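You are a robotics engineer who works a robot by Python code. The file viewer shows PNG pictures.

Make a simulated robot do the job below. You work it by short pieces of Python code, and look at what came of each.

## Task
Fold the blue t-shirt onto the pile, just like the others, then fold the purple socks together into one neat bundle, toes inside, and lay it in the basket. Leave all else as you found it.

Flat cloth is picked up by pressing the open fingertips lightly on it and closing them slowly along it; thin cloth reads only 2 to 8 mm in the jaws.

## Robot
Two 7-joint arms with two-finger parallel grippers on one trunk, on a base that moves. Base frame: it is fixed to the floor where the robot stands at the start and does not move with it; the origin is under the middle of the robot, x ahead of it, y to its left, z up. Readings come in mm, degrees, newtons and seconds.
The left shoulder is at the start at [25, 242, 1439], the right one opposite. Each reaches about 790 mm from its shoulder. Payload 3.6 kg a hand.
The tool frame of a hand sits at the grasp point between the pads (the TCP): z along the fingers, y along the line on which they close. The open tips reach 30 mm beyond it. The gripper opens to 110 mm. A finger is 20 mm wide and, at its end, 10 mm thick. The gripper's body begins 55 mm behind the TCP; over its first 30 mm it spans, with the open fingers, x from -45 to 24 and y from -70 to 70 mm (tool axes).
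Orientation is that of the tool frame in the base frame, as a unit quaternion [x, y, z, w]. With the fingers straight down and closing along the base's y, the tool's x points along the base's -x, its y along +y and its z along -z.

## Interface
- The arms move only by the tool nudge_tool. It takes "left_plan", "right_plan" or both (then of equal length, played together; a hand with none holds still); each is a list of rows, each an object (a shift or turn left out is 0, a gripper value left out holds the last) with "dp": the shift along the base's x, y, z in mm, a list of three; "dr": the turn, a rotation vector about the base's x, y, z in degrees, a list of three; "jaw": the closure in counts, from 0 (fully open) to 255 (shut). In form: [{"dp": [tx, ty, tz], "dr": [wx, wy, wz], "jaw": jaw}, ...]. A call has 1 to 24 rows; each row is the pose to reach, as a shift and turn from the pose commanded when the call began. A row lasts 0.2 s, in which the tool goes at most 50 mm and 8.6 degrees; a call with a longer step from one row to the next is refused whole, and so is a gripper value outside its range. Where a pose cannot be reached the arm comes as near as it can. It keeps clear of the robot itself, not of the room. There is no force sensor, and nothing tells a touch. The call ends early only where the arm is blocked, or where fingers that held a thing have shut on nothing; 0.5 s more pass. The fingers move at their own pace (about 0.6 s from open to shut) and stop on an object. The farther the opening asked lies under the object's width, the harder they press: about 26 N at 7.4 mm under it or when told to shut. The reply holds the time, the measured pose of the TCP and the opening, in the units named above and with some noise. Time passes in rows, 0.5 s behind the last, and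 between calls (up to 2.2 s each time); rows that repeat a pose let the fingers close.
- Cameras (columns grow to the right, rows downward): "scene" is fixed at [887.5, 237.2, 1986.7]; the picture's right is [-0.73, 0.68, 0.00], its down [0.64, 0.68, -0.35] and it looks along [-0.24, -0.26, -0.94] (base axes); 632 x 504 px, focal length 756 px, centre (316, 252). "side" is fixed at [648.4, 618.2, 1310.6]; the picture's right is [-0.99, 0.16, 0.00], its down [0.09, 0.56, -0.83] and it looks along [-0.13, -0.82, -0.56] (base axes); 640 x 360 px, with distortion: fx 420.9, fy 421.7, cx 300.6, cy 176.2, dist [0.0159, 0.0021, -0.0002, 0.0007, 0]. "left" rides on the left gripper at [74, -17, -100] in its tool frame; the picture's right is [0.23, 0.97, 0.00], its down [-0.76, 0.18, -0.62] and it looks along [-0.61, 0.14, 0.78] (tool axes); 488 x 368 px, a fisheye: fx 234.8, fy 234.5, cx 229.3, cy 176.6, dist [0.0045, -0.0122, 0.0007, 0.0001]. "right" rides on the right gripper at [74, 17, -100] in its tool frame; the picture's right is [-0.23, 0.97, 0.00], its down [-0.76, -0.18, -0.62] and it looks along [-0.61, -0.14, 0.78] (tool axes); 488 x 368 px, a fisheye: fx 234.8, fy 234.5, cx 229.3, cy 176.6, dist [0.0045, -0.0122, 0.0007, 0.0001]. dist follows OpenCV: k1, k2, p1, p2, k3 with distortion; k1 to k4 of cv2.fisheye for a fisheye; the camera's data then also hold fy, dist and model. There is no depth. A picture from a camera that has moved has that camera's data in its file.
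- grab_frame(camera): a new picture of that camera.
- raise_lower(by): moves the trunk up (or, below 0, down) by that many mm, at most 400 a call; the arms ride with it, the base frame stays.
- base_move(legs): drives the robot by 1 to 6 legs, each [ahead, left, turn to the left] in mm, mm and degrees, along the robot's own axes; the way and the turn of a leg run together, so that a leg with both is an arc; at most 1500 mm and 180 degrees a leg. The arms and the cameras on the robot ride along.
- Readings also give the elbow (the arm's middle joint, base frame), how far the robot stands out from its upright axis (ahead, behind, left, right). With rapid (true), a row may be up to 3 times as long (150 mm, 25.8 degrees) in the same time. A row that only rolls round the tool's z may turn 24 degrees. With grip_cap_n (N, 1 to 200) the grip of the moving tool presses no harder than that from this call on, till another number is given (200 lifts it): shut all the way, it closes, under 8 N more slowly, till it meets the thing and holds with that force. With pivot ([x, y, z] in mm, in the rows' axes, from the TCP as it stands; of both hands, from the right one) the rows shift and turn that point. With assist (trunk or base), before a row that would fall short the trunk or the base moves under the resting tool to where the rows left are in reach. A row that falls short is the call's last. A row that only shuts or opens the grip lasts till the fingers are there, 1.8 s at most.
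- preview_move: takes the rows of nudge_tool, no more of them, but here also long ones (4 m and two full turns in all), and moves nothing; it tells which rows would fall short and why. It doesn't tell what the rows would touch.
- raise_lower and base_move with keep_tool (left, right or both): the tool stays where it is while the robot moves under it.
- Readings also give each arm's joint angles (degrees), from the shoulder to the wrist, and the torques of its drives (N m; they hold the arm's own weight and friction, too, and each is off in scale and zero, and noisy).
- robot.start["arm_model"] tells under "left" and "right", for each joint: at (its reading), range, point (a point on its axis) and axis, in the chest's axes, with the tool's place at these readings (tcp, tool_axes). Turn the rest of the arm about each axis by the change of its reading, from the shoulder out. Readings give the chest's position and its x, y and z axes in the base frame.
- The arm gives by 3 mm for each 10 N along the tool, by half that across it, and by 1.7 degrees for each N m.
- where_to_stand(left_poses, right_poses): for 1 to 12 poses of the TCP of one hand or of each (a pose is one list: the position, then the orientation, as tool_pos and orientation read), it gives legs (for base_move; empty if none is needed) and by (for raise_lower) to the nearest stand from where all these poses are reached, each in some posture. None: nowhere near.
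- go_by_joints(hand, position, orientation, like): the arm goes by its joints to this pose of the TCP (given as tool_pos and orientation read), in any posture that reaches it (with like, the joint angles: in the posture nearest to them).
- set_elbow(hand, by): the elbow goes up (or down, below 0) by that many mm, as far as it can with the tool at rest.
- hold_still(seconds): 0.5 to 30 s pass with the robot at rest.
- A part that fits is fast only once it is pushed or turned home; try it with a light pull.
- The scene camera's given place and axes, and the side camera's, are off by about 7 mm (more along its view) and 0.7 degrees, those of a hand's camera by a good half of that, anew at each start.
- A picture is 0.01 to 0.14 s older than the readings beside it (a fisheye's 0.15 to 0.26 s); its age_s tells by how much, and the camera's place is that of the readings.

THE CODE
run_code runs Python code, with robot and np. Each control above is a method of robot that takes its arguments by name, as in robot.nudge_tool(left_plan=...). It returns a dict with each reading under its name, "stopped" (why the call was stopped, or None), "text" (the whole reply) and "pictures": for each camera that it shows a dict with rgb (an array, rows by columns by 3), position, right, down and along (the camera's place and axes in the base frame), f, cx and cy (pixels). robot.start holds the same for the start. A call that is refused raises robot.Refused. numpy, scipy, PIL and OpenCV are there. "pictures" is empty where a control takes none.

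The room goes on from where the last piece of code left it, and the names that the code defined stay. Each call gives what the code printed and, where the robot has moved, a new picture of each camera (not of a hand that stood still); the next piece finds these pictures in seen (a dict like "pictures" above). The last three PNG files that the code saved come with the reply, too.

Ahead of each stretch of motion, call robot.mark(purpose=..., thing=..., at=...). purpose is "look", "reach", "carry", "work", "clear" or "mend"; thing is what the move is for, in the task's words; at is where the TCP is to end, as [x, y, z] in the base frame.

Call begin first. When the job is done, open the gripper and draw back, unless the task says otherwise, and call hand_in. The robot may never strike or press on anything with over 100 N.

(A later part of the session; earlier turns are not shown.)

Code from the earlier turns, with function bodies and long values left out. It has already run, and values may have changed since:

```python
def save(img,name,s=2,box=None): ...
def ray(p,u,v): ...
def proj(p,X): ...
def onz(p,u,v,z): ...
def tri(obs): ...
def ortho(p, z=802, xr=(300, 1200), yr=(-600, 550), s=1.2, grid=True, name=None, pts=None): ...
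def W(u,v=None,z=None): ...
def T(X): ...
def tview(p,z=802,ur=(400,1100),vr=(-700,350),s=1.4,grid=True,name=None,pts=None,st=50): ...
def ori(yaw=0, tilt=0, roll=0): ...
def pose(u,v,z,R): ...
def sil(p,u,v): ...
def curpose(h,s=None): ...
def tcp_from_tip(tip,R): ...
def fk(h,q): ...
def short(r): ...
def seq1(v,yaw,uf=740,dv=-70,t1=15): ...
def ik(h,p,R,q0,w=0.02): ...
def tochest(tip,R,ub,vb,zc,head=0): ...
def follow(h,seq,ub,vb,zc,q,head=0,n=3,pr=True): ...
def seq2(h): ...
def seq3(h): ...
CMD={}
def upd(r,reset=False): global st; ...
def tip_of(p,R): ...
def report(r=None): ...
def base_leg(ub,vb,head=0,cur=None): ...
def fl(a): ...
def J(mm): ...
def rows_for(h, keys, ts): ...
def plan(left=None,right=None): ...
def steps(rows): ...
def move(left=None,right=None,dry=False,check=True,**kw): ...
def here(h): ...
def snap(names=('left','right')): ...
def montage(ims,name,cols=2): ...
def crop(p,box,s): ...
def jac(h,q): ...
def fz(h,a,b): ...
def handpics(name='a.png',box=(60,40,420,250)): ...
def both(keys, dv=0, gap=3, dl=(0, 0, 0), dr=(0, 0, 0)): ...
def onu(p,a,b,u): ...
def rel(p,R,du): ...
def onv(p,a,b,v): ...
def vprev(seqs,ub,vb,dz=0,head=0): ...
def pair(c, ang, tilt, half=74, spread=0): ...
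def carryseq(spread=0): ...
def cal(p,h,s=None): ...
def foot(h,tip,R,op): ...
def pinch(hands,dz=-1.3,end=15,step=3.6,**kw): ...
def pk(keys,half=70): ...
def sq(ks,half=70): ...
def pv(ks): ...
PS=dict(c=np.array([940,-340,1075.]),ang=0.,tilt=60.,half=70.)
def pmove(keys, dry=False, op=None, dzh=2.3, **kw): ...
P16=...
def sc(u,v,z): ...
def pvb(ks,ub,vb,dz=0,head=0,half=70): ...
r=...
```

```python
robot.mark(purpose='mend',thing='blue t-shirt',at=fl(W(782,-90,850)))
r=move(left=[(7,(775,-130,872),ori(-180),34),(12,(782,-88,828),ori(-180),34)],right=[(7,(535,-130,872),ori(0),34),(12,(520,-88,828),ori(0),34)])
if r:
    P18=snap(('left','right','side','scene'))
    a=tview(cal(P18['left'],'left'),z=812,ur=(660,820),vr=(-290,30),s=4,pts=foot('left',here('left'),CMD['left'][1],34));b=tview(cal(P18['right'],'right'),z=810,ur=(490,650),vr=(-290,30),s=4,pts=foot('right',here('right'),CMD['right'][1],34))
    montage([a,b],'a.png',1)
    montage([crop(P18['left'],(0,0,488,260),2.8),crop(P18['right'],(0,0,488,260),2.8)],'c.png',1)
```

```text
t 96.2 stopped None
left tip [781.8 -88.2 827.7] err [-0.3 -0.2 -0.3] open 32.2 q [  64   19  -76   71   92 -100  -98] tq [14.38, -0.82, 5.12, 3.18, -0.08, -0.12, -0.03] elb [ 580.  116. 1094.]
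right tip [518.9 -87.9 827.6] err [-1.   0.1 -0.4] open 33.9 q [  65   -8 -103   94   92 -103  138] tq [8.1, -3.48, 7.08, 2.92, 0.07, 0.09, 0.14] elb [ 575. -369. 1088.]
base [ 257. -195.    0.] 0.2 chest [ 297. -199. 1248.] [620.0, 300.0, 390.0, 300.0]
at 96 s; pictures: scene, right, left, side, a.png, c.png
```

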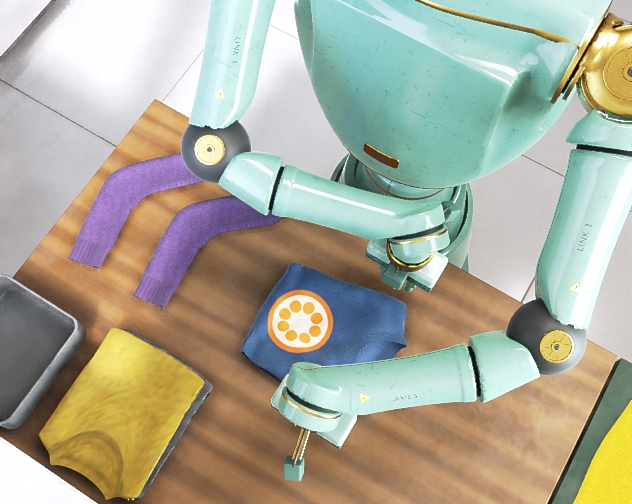

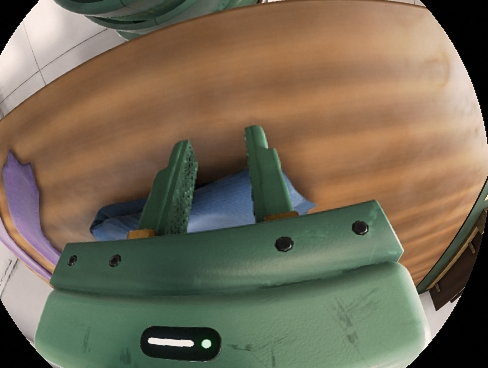

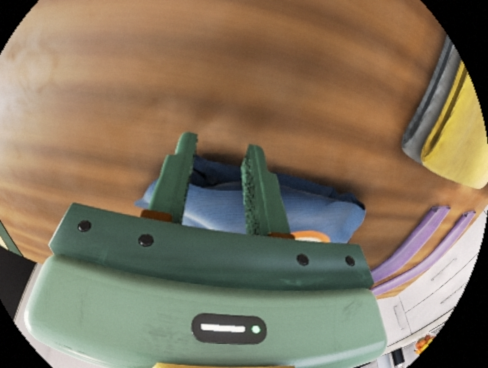

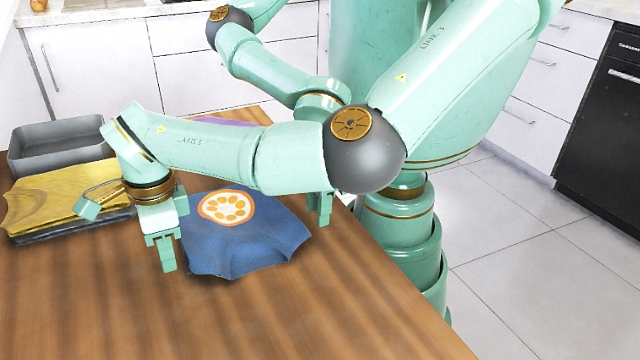

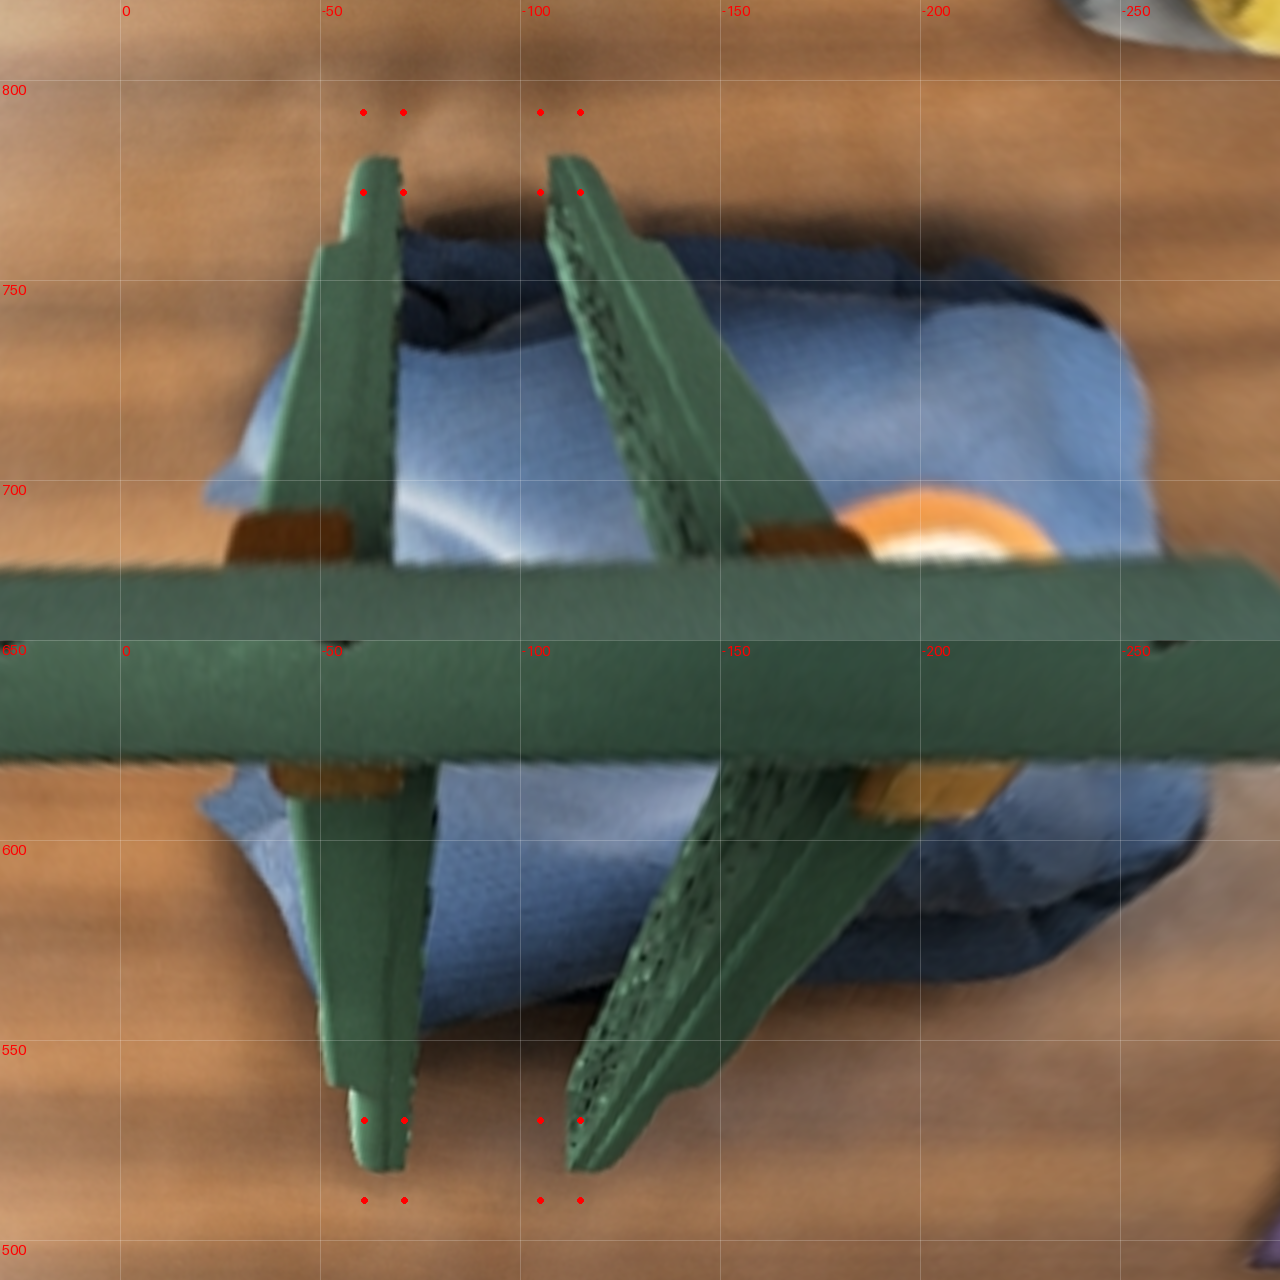

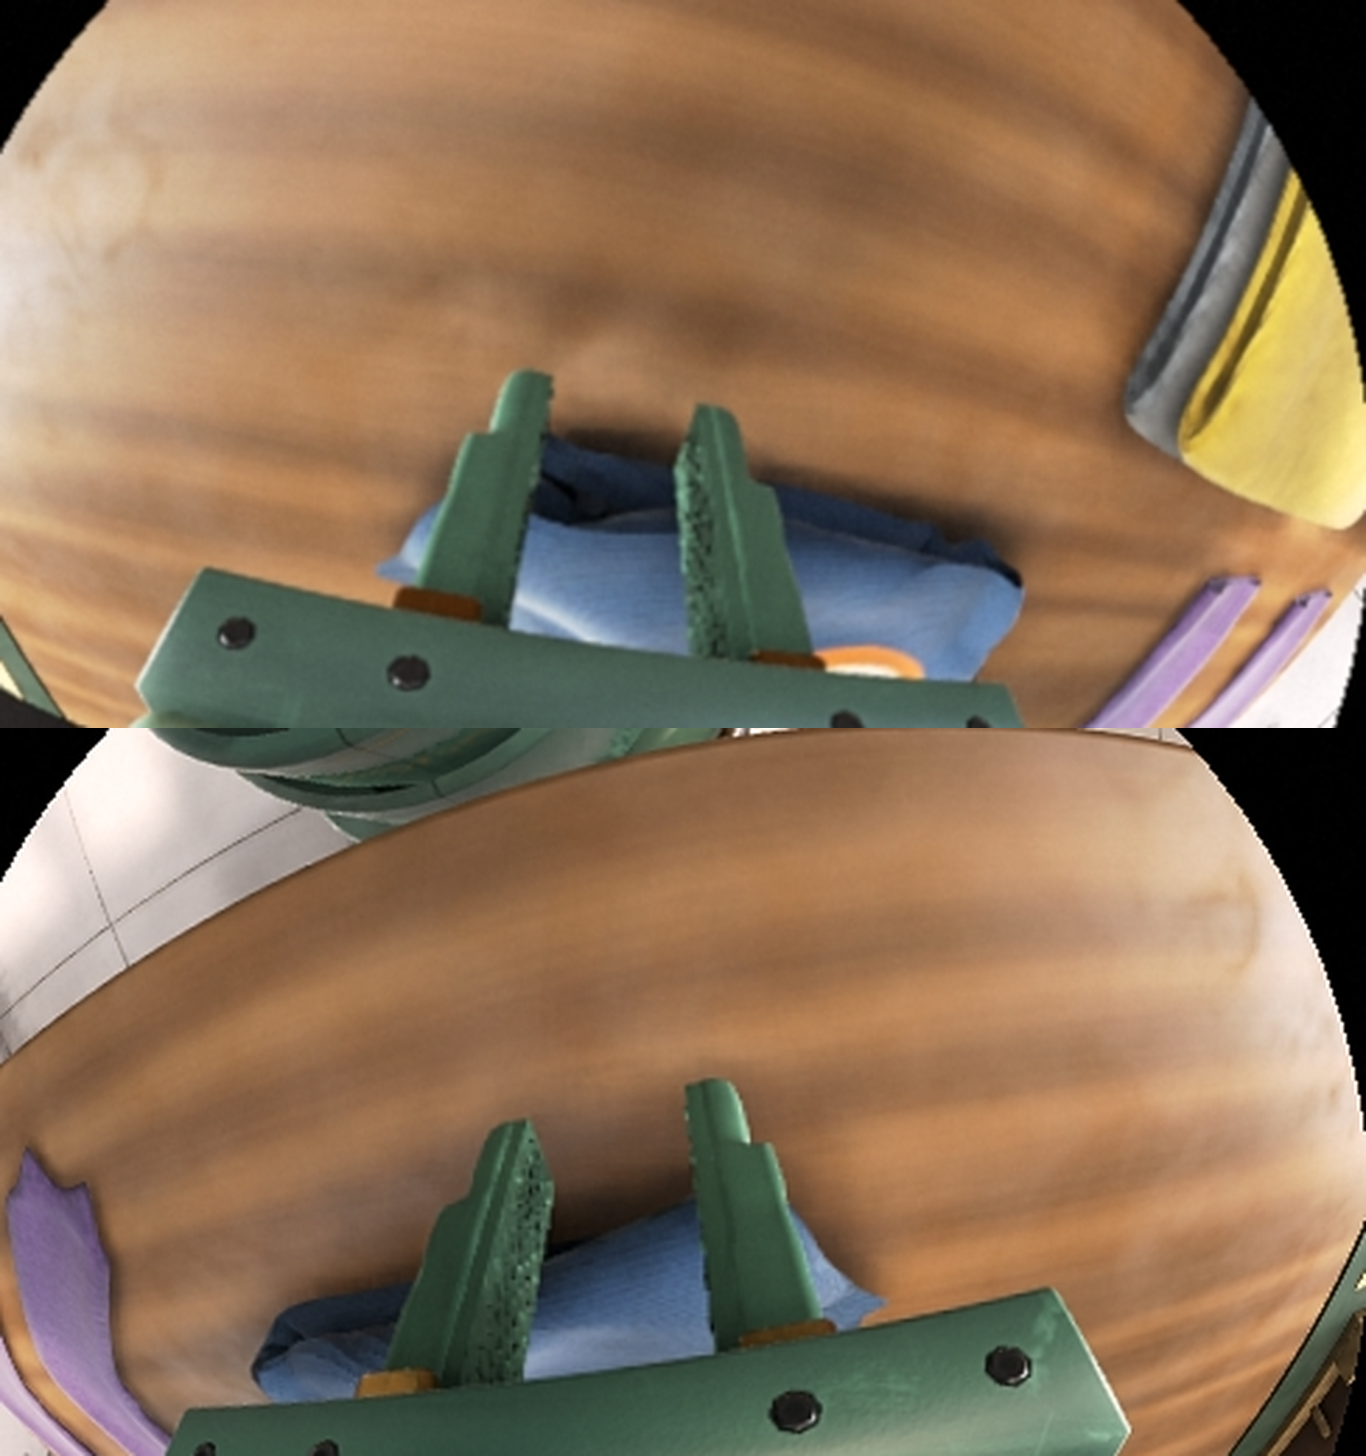

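```python
robot.mark(purpose='mend',thing='blue t-shirt',at=fl(W(750,-92,836)))
r=move(left=[(3,(779,-92,808),ori(-180)),(5,(772,-92,805),ori(-180)),(13,(750,-92,805),ori(-180))],right=[(3,(526,-92,811),ori(0)),(5,(536,-92,808),ori(0)),(13,(588,-92,808),ori(0))])
if r:
    P19=snap(('left','right','side','scene'))
    save(P19['side']['rgb'],'a.png',8,(150,150,340,310))
    montage([crop(P19['left'],(0,0,488,260),2.8),crop(P19['right'],(0,0,488,260),2.8)],'c.png',1)
```

```text
t 99.2 stopped None
left tip [749.5 -92.3 805. ] err [-0.6 -0.3  0. ] open 32.5 q [ 61  21 -77  78  88 -99 -94] tq [13.35, -0.75, 4.89, 3.71, -0.04, -0.1, -0.01] elb [ 567.  127. 1079.]
right tip [587.3 -91.7 808.8] err [-0.8  0.3  0.8] open 33.9 q [ 65  -7 -99  82  90 -98 123] tq [9.55, -4.17, 6.43, 2.03, -0.03, 0.02, 0.14] elb [ 576. -376. 1085.]
base [ 257. -195.    0.] 0.2 chest [ 296. -198. 1248.] [590.0, 300.0, 400.0, 300.0]
at 99 s; pictures: scene, right, left, side, a.png, c.png
```

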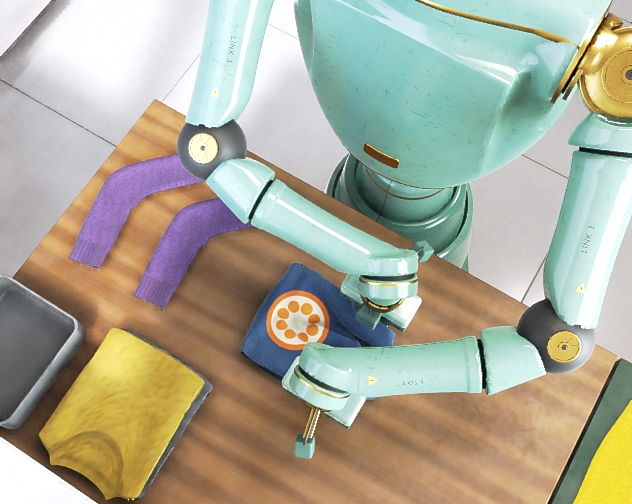

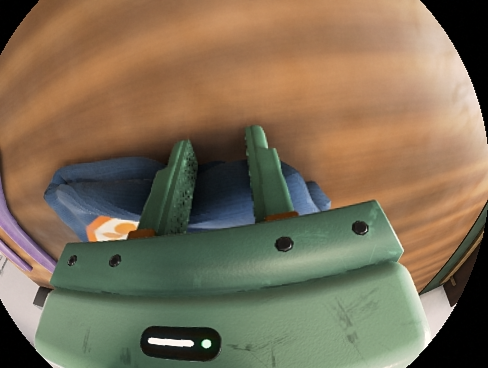

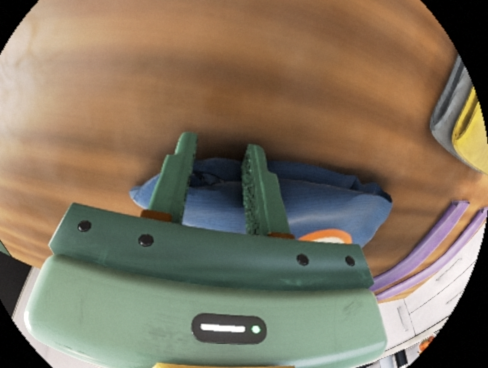

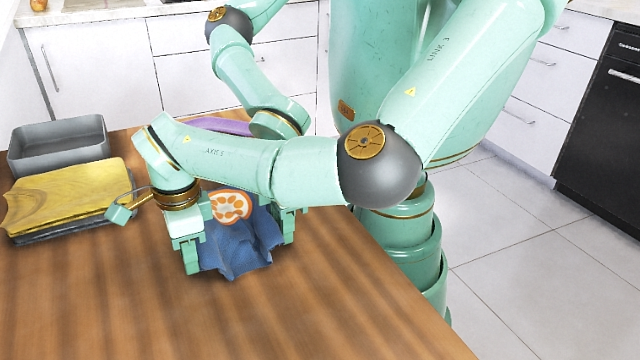

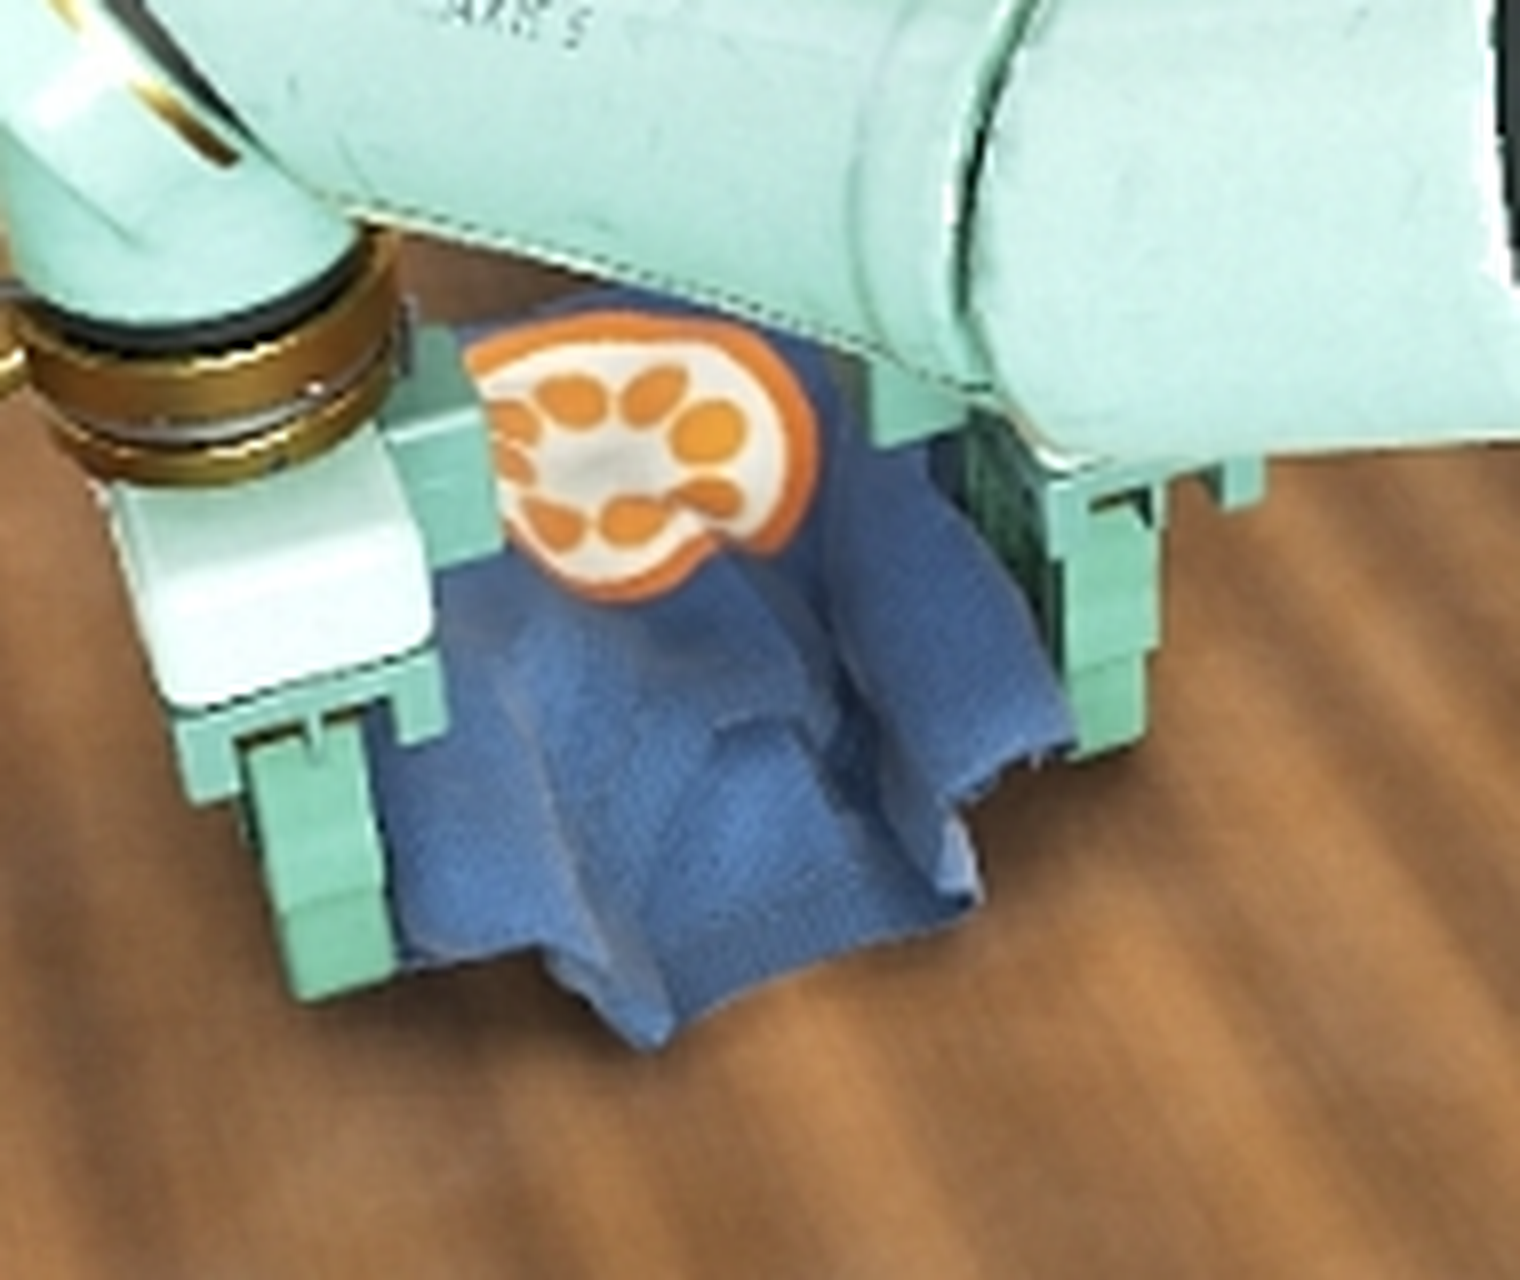

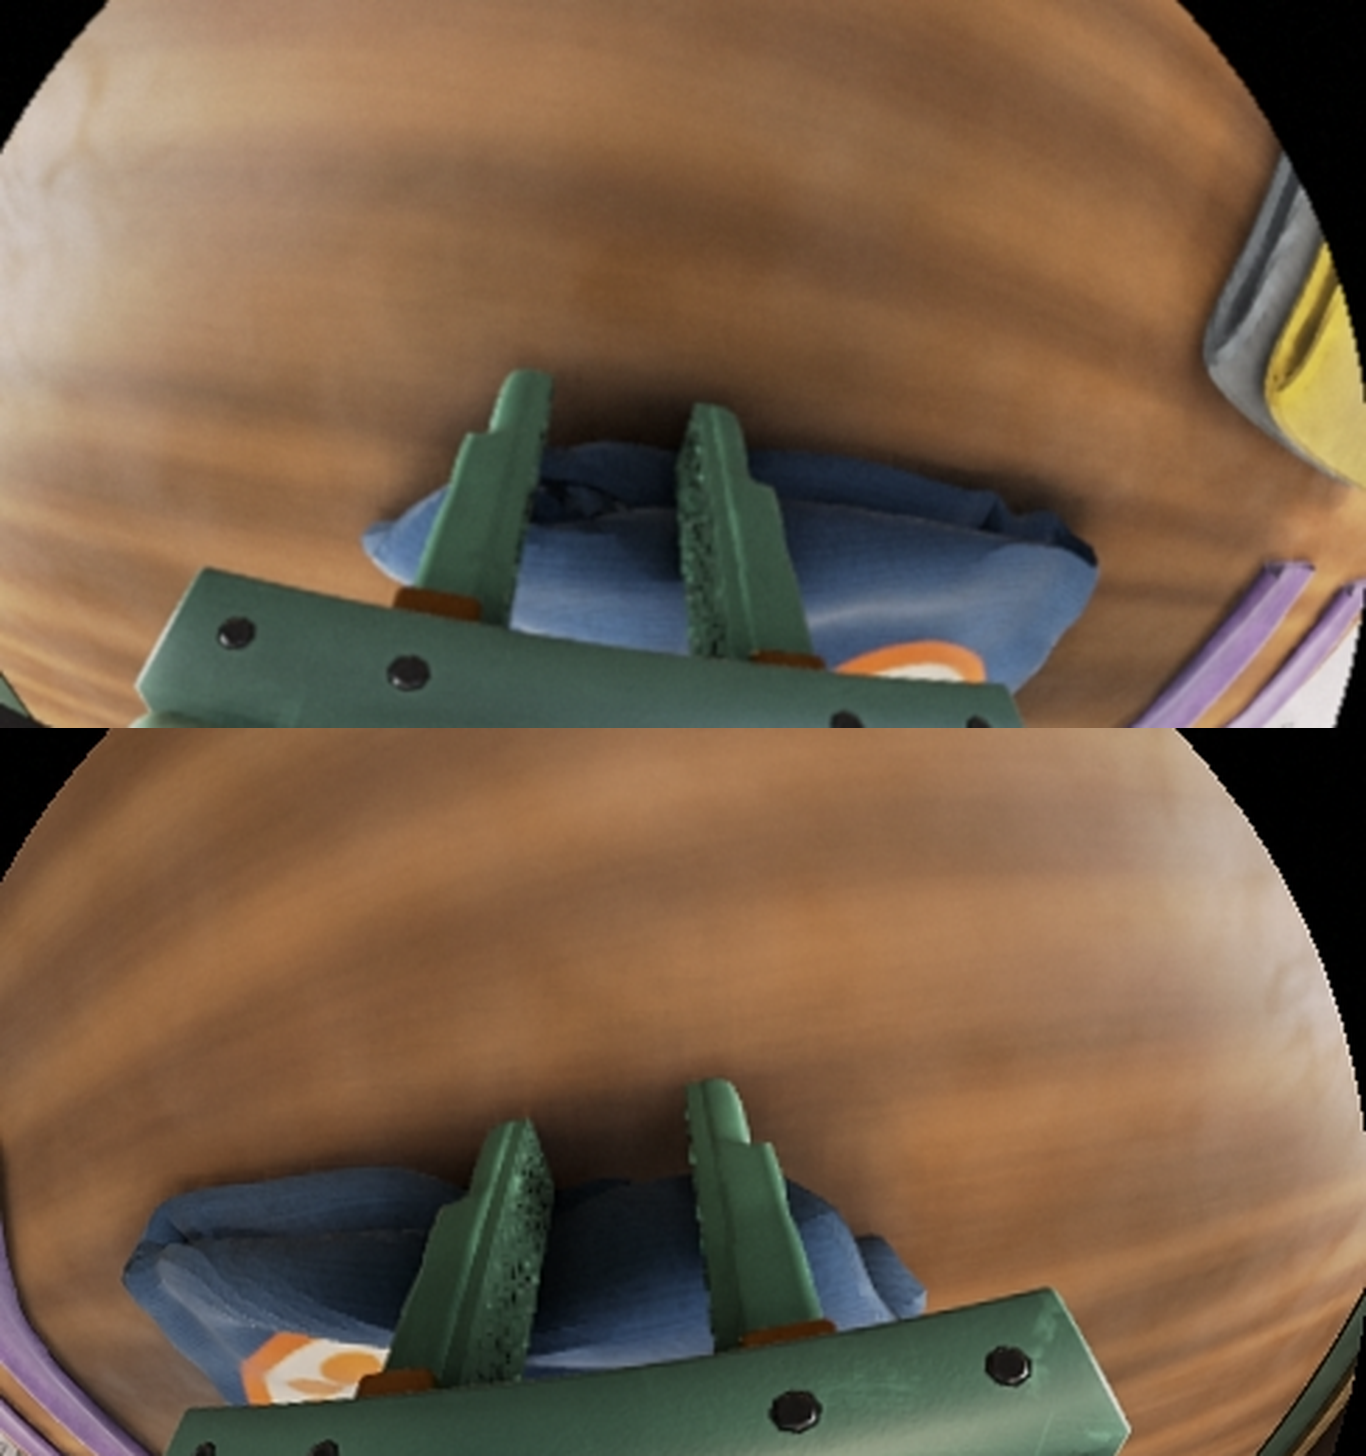

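```python
robot.mark(purpose='clear',thing='blue t-shirt',at=fl(W(680,30,930)))
r=move(left=[(5,(772,-92,808),ori(-180)),(9,(778,-80,870),ori(-172)),(22,(655,40,905),ori(-90),50)],right=[(5,(556,-92,811),ori(0)),(9,(550,-110,873),ori(8)),(22,(640,-260,905),ori(90),50)])
if r:
    P20=snap(('left','right','side','scene'))
    save(P20['side']['rgb'],'a.png',8,(150,150,340,310))
    tview(P20['scene'],z=812,name='b.png',ur=(520,820),vr=(-320,30),s=4)
    montage([crop(P20['left'],(0,0,488,260),2.8),crop(P20['right'],(0,0,488,260),2.8)],'c.png',1)
```

```text
Traceback (most recent call last):
  File "code41", line 3, in <module>
    r=move(left=[(5,(772,-92,808),ori(-180)),(9,(778,-80,870),ori(-172)),(22,(655,40,905),ori(-90),50)],right=[(5,(556,-92,811),ori(0)),(9,(550,-110,873),ori(8)),(22,(640,-260,905),ori(90),50)])
  File "code11", line 37, in move
    r=robot.nudge_tool(**args,**kw); upd(r)
Refused: row 15 steps farther than a row can; nothing moved
at 99 s; pictures: scene, side
```

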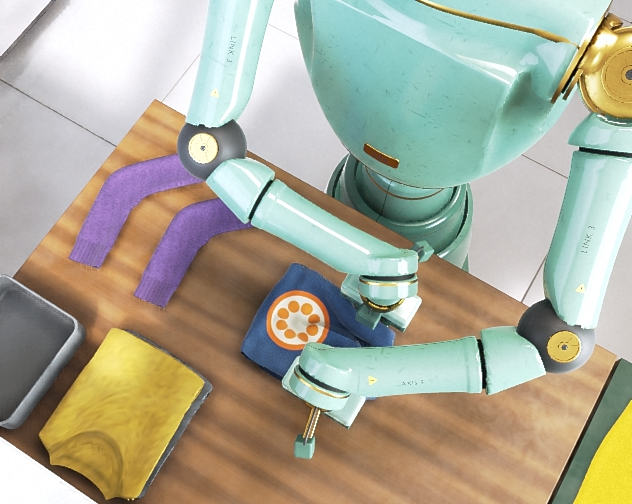

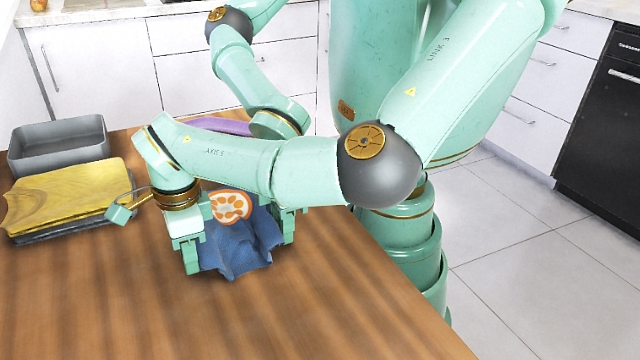

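```python
r=move(left=[(5,(770,-92,808),ori(-180)),(9,(778,-88,850),ori(-180))],right=[(5,(558,-92,811),ori(0)),(9,(548,-96,853),ori(0))])
if r:
    P20=snap(('left','right','side','scene'))
    save(P20['side']['rgb'],'a.png',8,(150,150,340,310))
    tview(P20['scene'],z=812,name='b.png',ur=(520,820),vr=(-320,30),s=4)
    montage([crop(P20['left'],(0,0,488,260),2.8),crop(P20['right'],(0,0,488,260),2.8)],'c.png',1)
```

```text
t 101.5 stopped None
left tip [777.3 -87.6 849.9] err [-0.8  0.3 -0.1] open 32.2 q [  66   20  -76   76   95 -104  -94] tq [15.37, -0.03, 5.5, 3.63, 0.09, -0.2, -0.04] elb [ 582.  125. 1103.]
right tip [547.8 -96.5 852.5] err [-0.2 -0.6 -0.5] open 33.9 q [  69   -6  -99   95   96 -105  136] tq [8.77, -4.33, 6.96, 1.31, 0.25, 0.01, 0.06] elb [ 588. -382. 1103.]
base [ 257. -195.    0.] 0.2 chest [ 297. -199. 1248.] [620.0, 300.0, 400.0, 300.0]
at 101 s; pictures: scene, right, left, side, a.png, b.png, c.png
```

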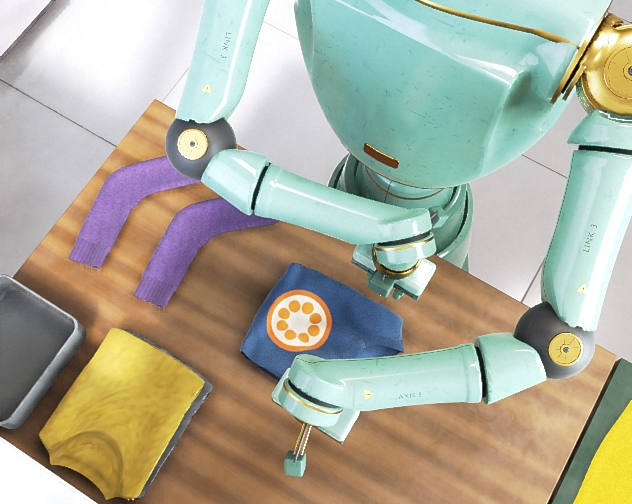

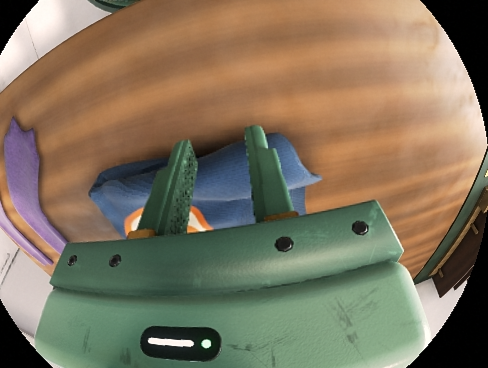

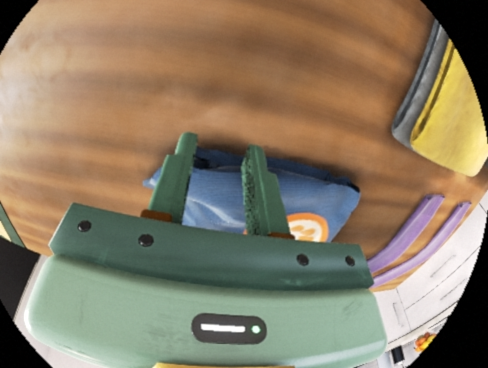

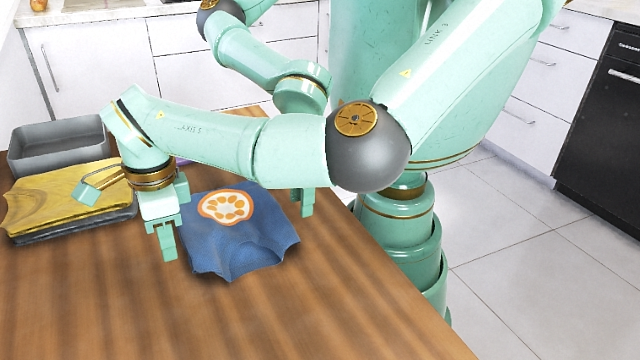

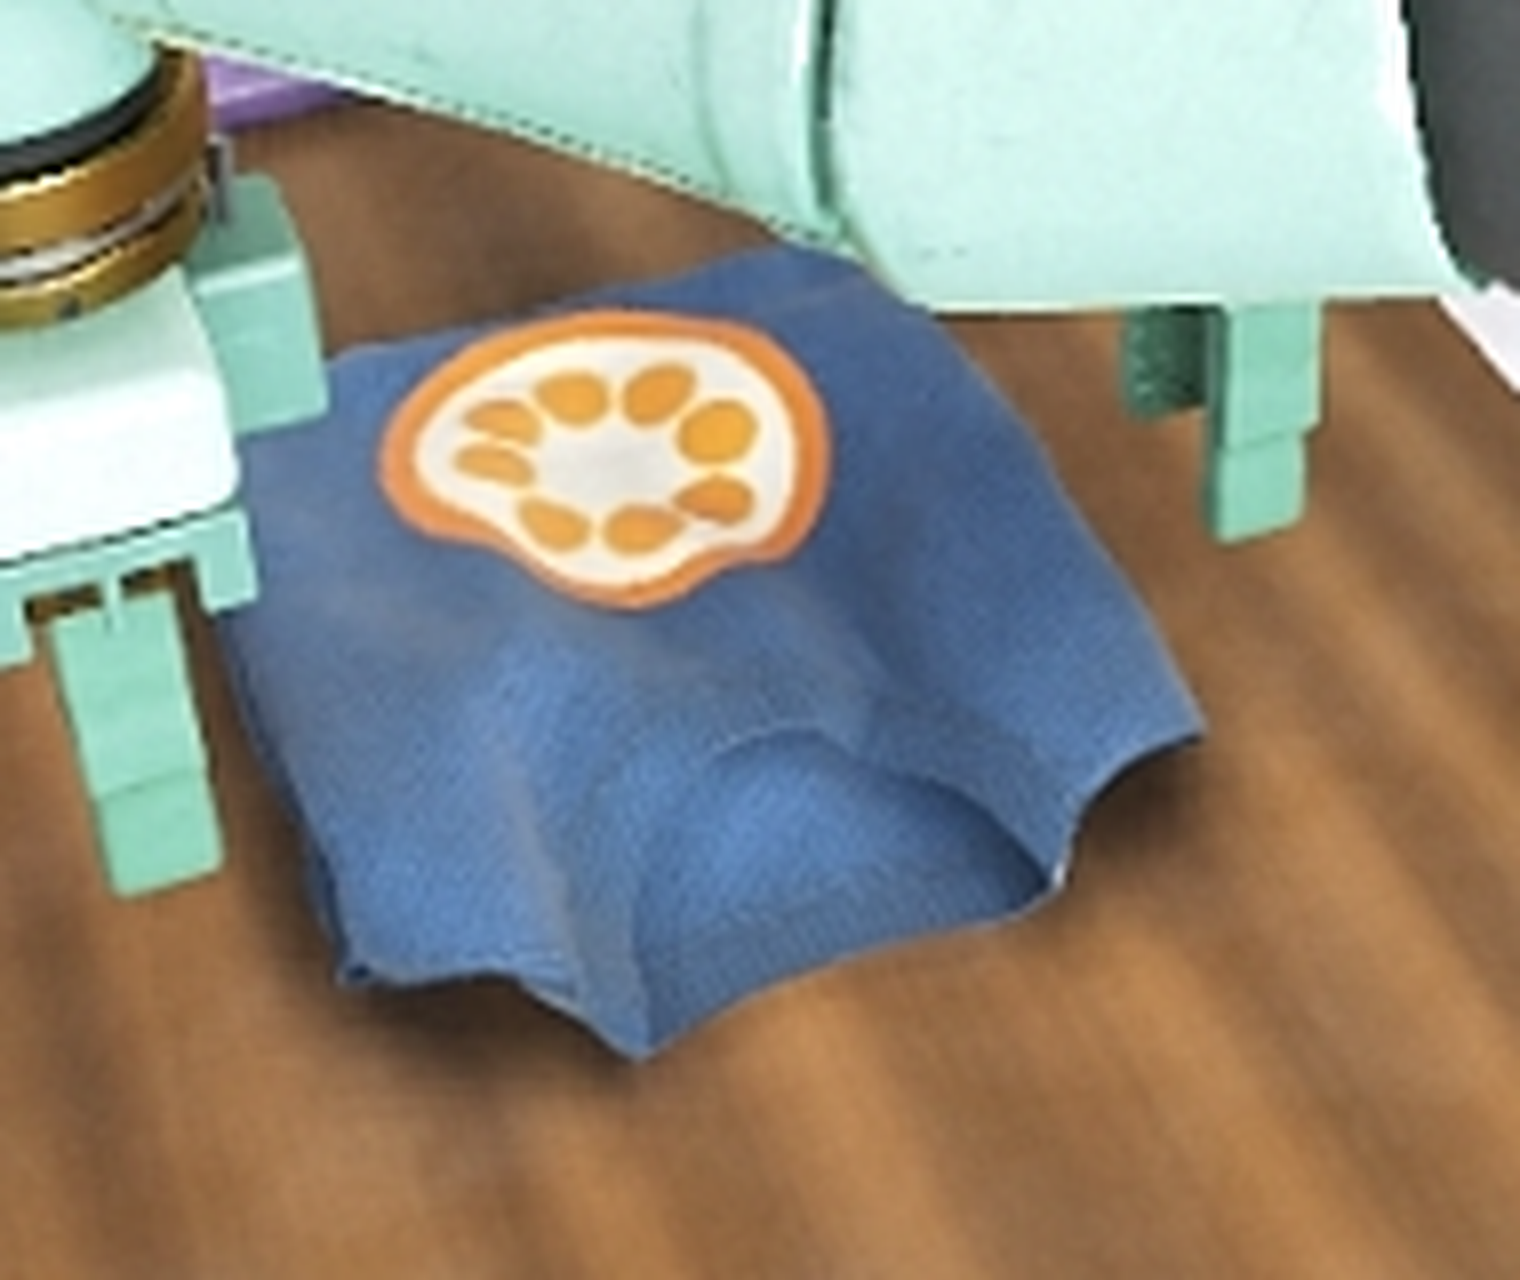

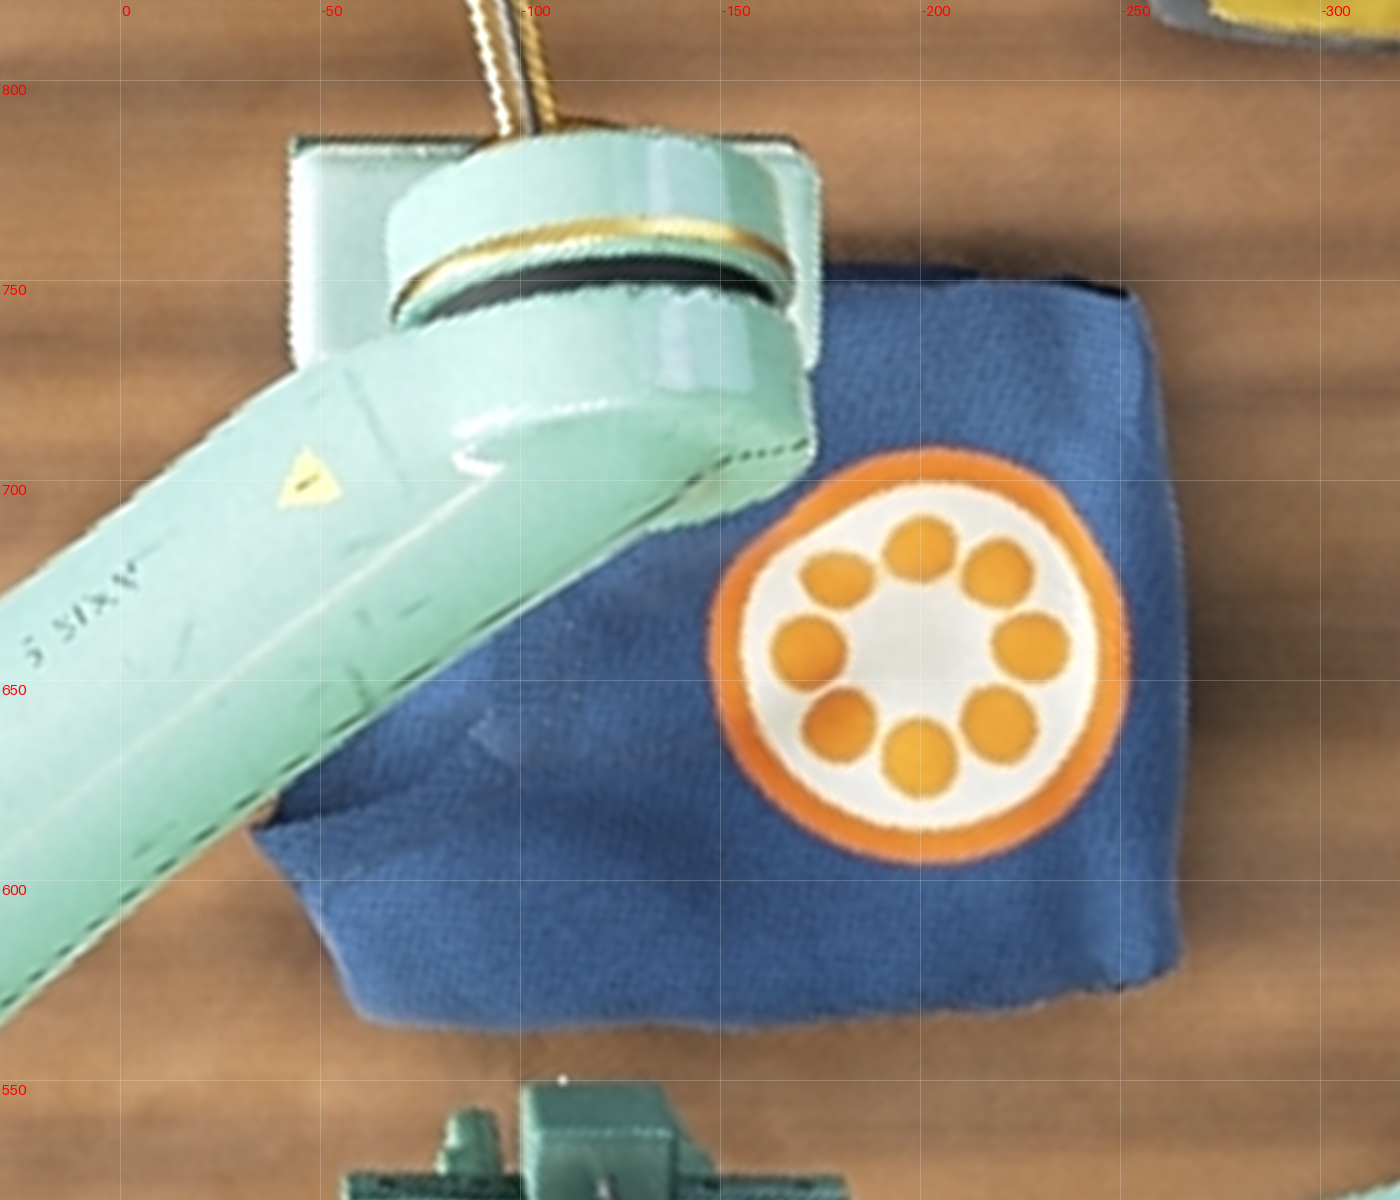

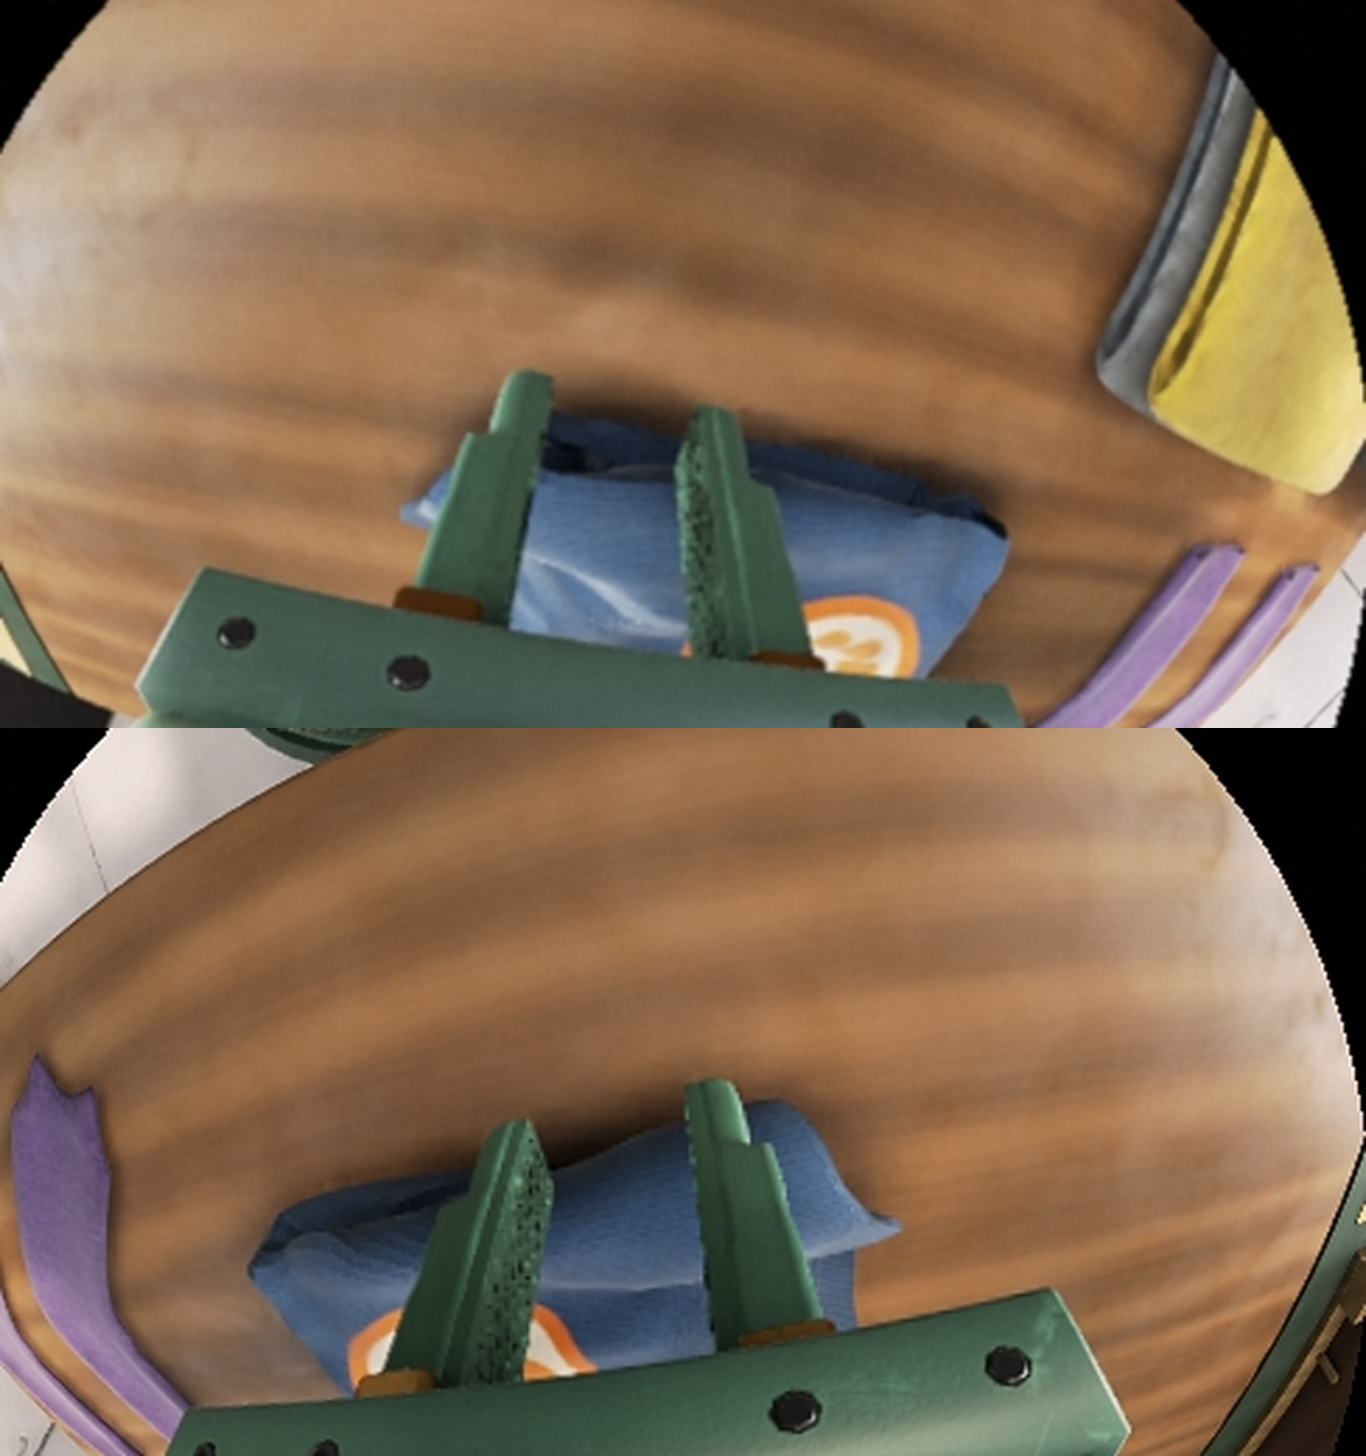

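```python
def swing(c0,c1,a0,a1,h0,h1,n,zb=0,op=None,t0=0,t1=0,**kw):
    w=np.ones(n); w[0]=w[-1]=.5; w[1]=w[-2]=.85; s=np.cumsum(w)/w.sum(); Lk=[];Rk=[]
    for i,x in enumerate(s):
        c=np.array(c0)*(1-x)+np.array(c1)*x+[0,0,zb*np.sin(np.pi*x)]
        (lp,lR),(rp,rR)=pair(c,a0+(a1-a0)*x,t0+(t1-t0)*x,half=h0+(h1-h0)*x**2)
        o=None if op is None else op[0]+(op[1]-op[0])*x
        Lk.append((i+1,lp+[0,0,-2.3],lR,o)); Rk.append((i+1,rp+[0,0,2.3],rR,o))
    r=move(left=Lk,right=Rk,**kw)
    if r: PS.update(c=np.array(c1,float),ang=a1,tilt=t1,half=h1)
    return r
robot.mark(purpose='reach',thing='blue t-shirt',at=fl(W(735,-110,885)))
r=swing((663,-92,851.5),(663,-110,856),-90,89.9,115,72,24,zb=25,op=(34,60))
if r:
    P21=snap(('left','right','side','scene'))
    a=tview(cal(P21['right'],'right'),z=815,ur=(640,800),vr=(-290,30),s=4,pts=foot('right',here('right'),CMD['right'][1],60));b=tview(cal(P21['left'],'left'),z=812,ur=(530,690),vr=(-290,30),s=4,pts=foot('left',here('left'),CMD['left'][1],60))
    montage([a,b],'a.png',1)
    montage([crop(P21['left'],(0,0,488,260),2.8),crop(P21['right'],(0,0,488,260),2.8)],'c.png',1)
```

```text
t 106.9 stopped None
left tip [ 590.8 -109.9  854.2] err [-0.2 -0.1  0.5] open 58.2 q [  66   31  -93  118   92 -105  123] tq [9.75, -0.53, 5.1, 3.2, 0.01, -0.14, 0.0] elb [ 563.  176. 1106.]
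right tip [ 734.4 -109.6  858.7] err [-0.7  0.5  0.4] open 58.8 q [  68  -10  -79   56   91 -105  -83] tq [12.76, -3.08, 5.21, 2.55, 0.03, 0.09, 0.22] elb [ 584. -357. 1110.]
base [ 257. -195.    0.] 0.2 chest [ 297. -198. 1248.] [570.0, 300.0, 440.0, 300.0]
at 107 s; pictures: scene, right, left, side, a.png, c.png
```

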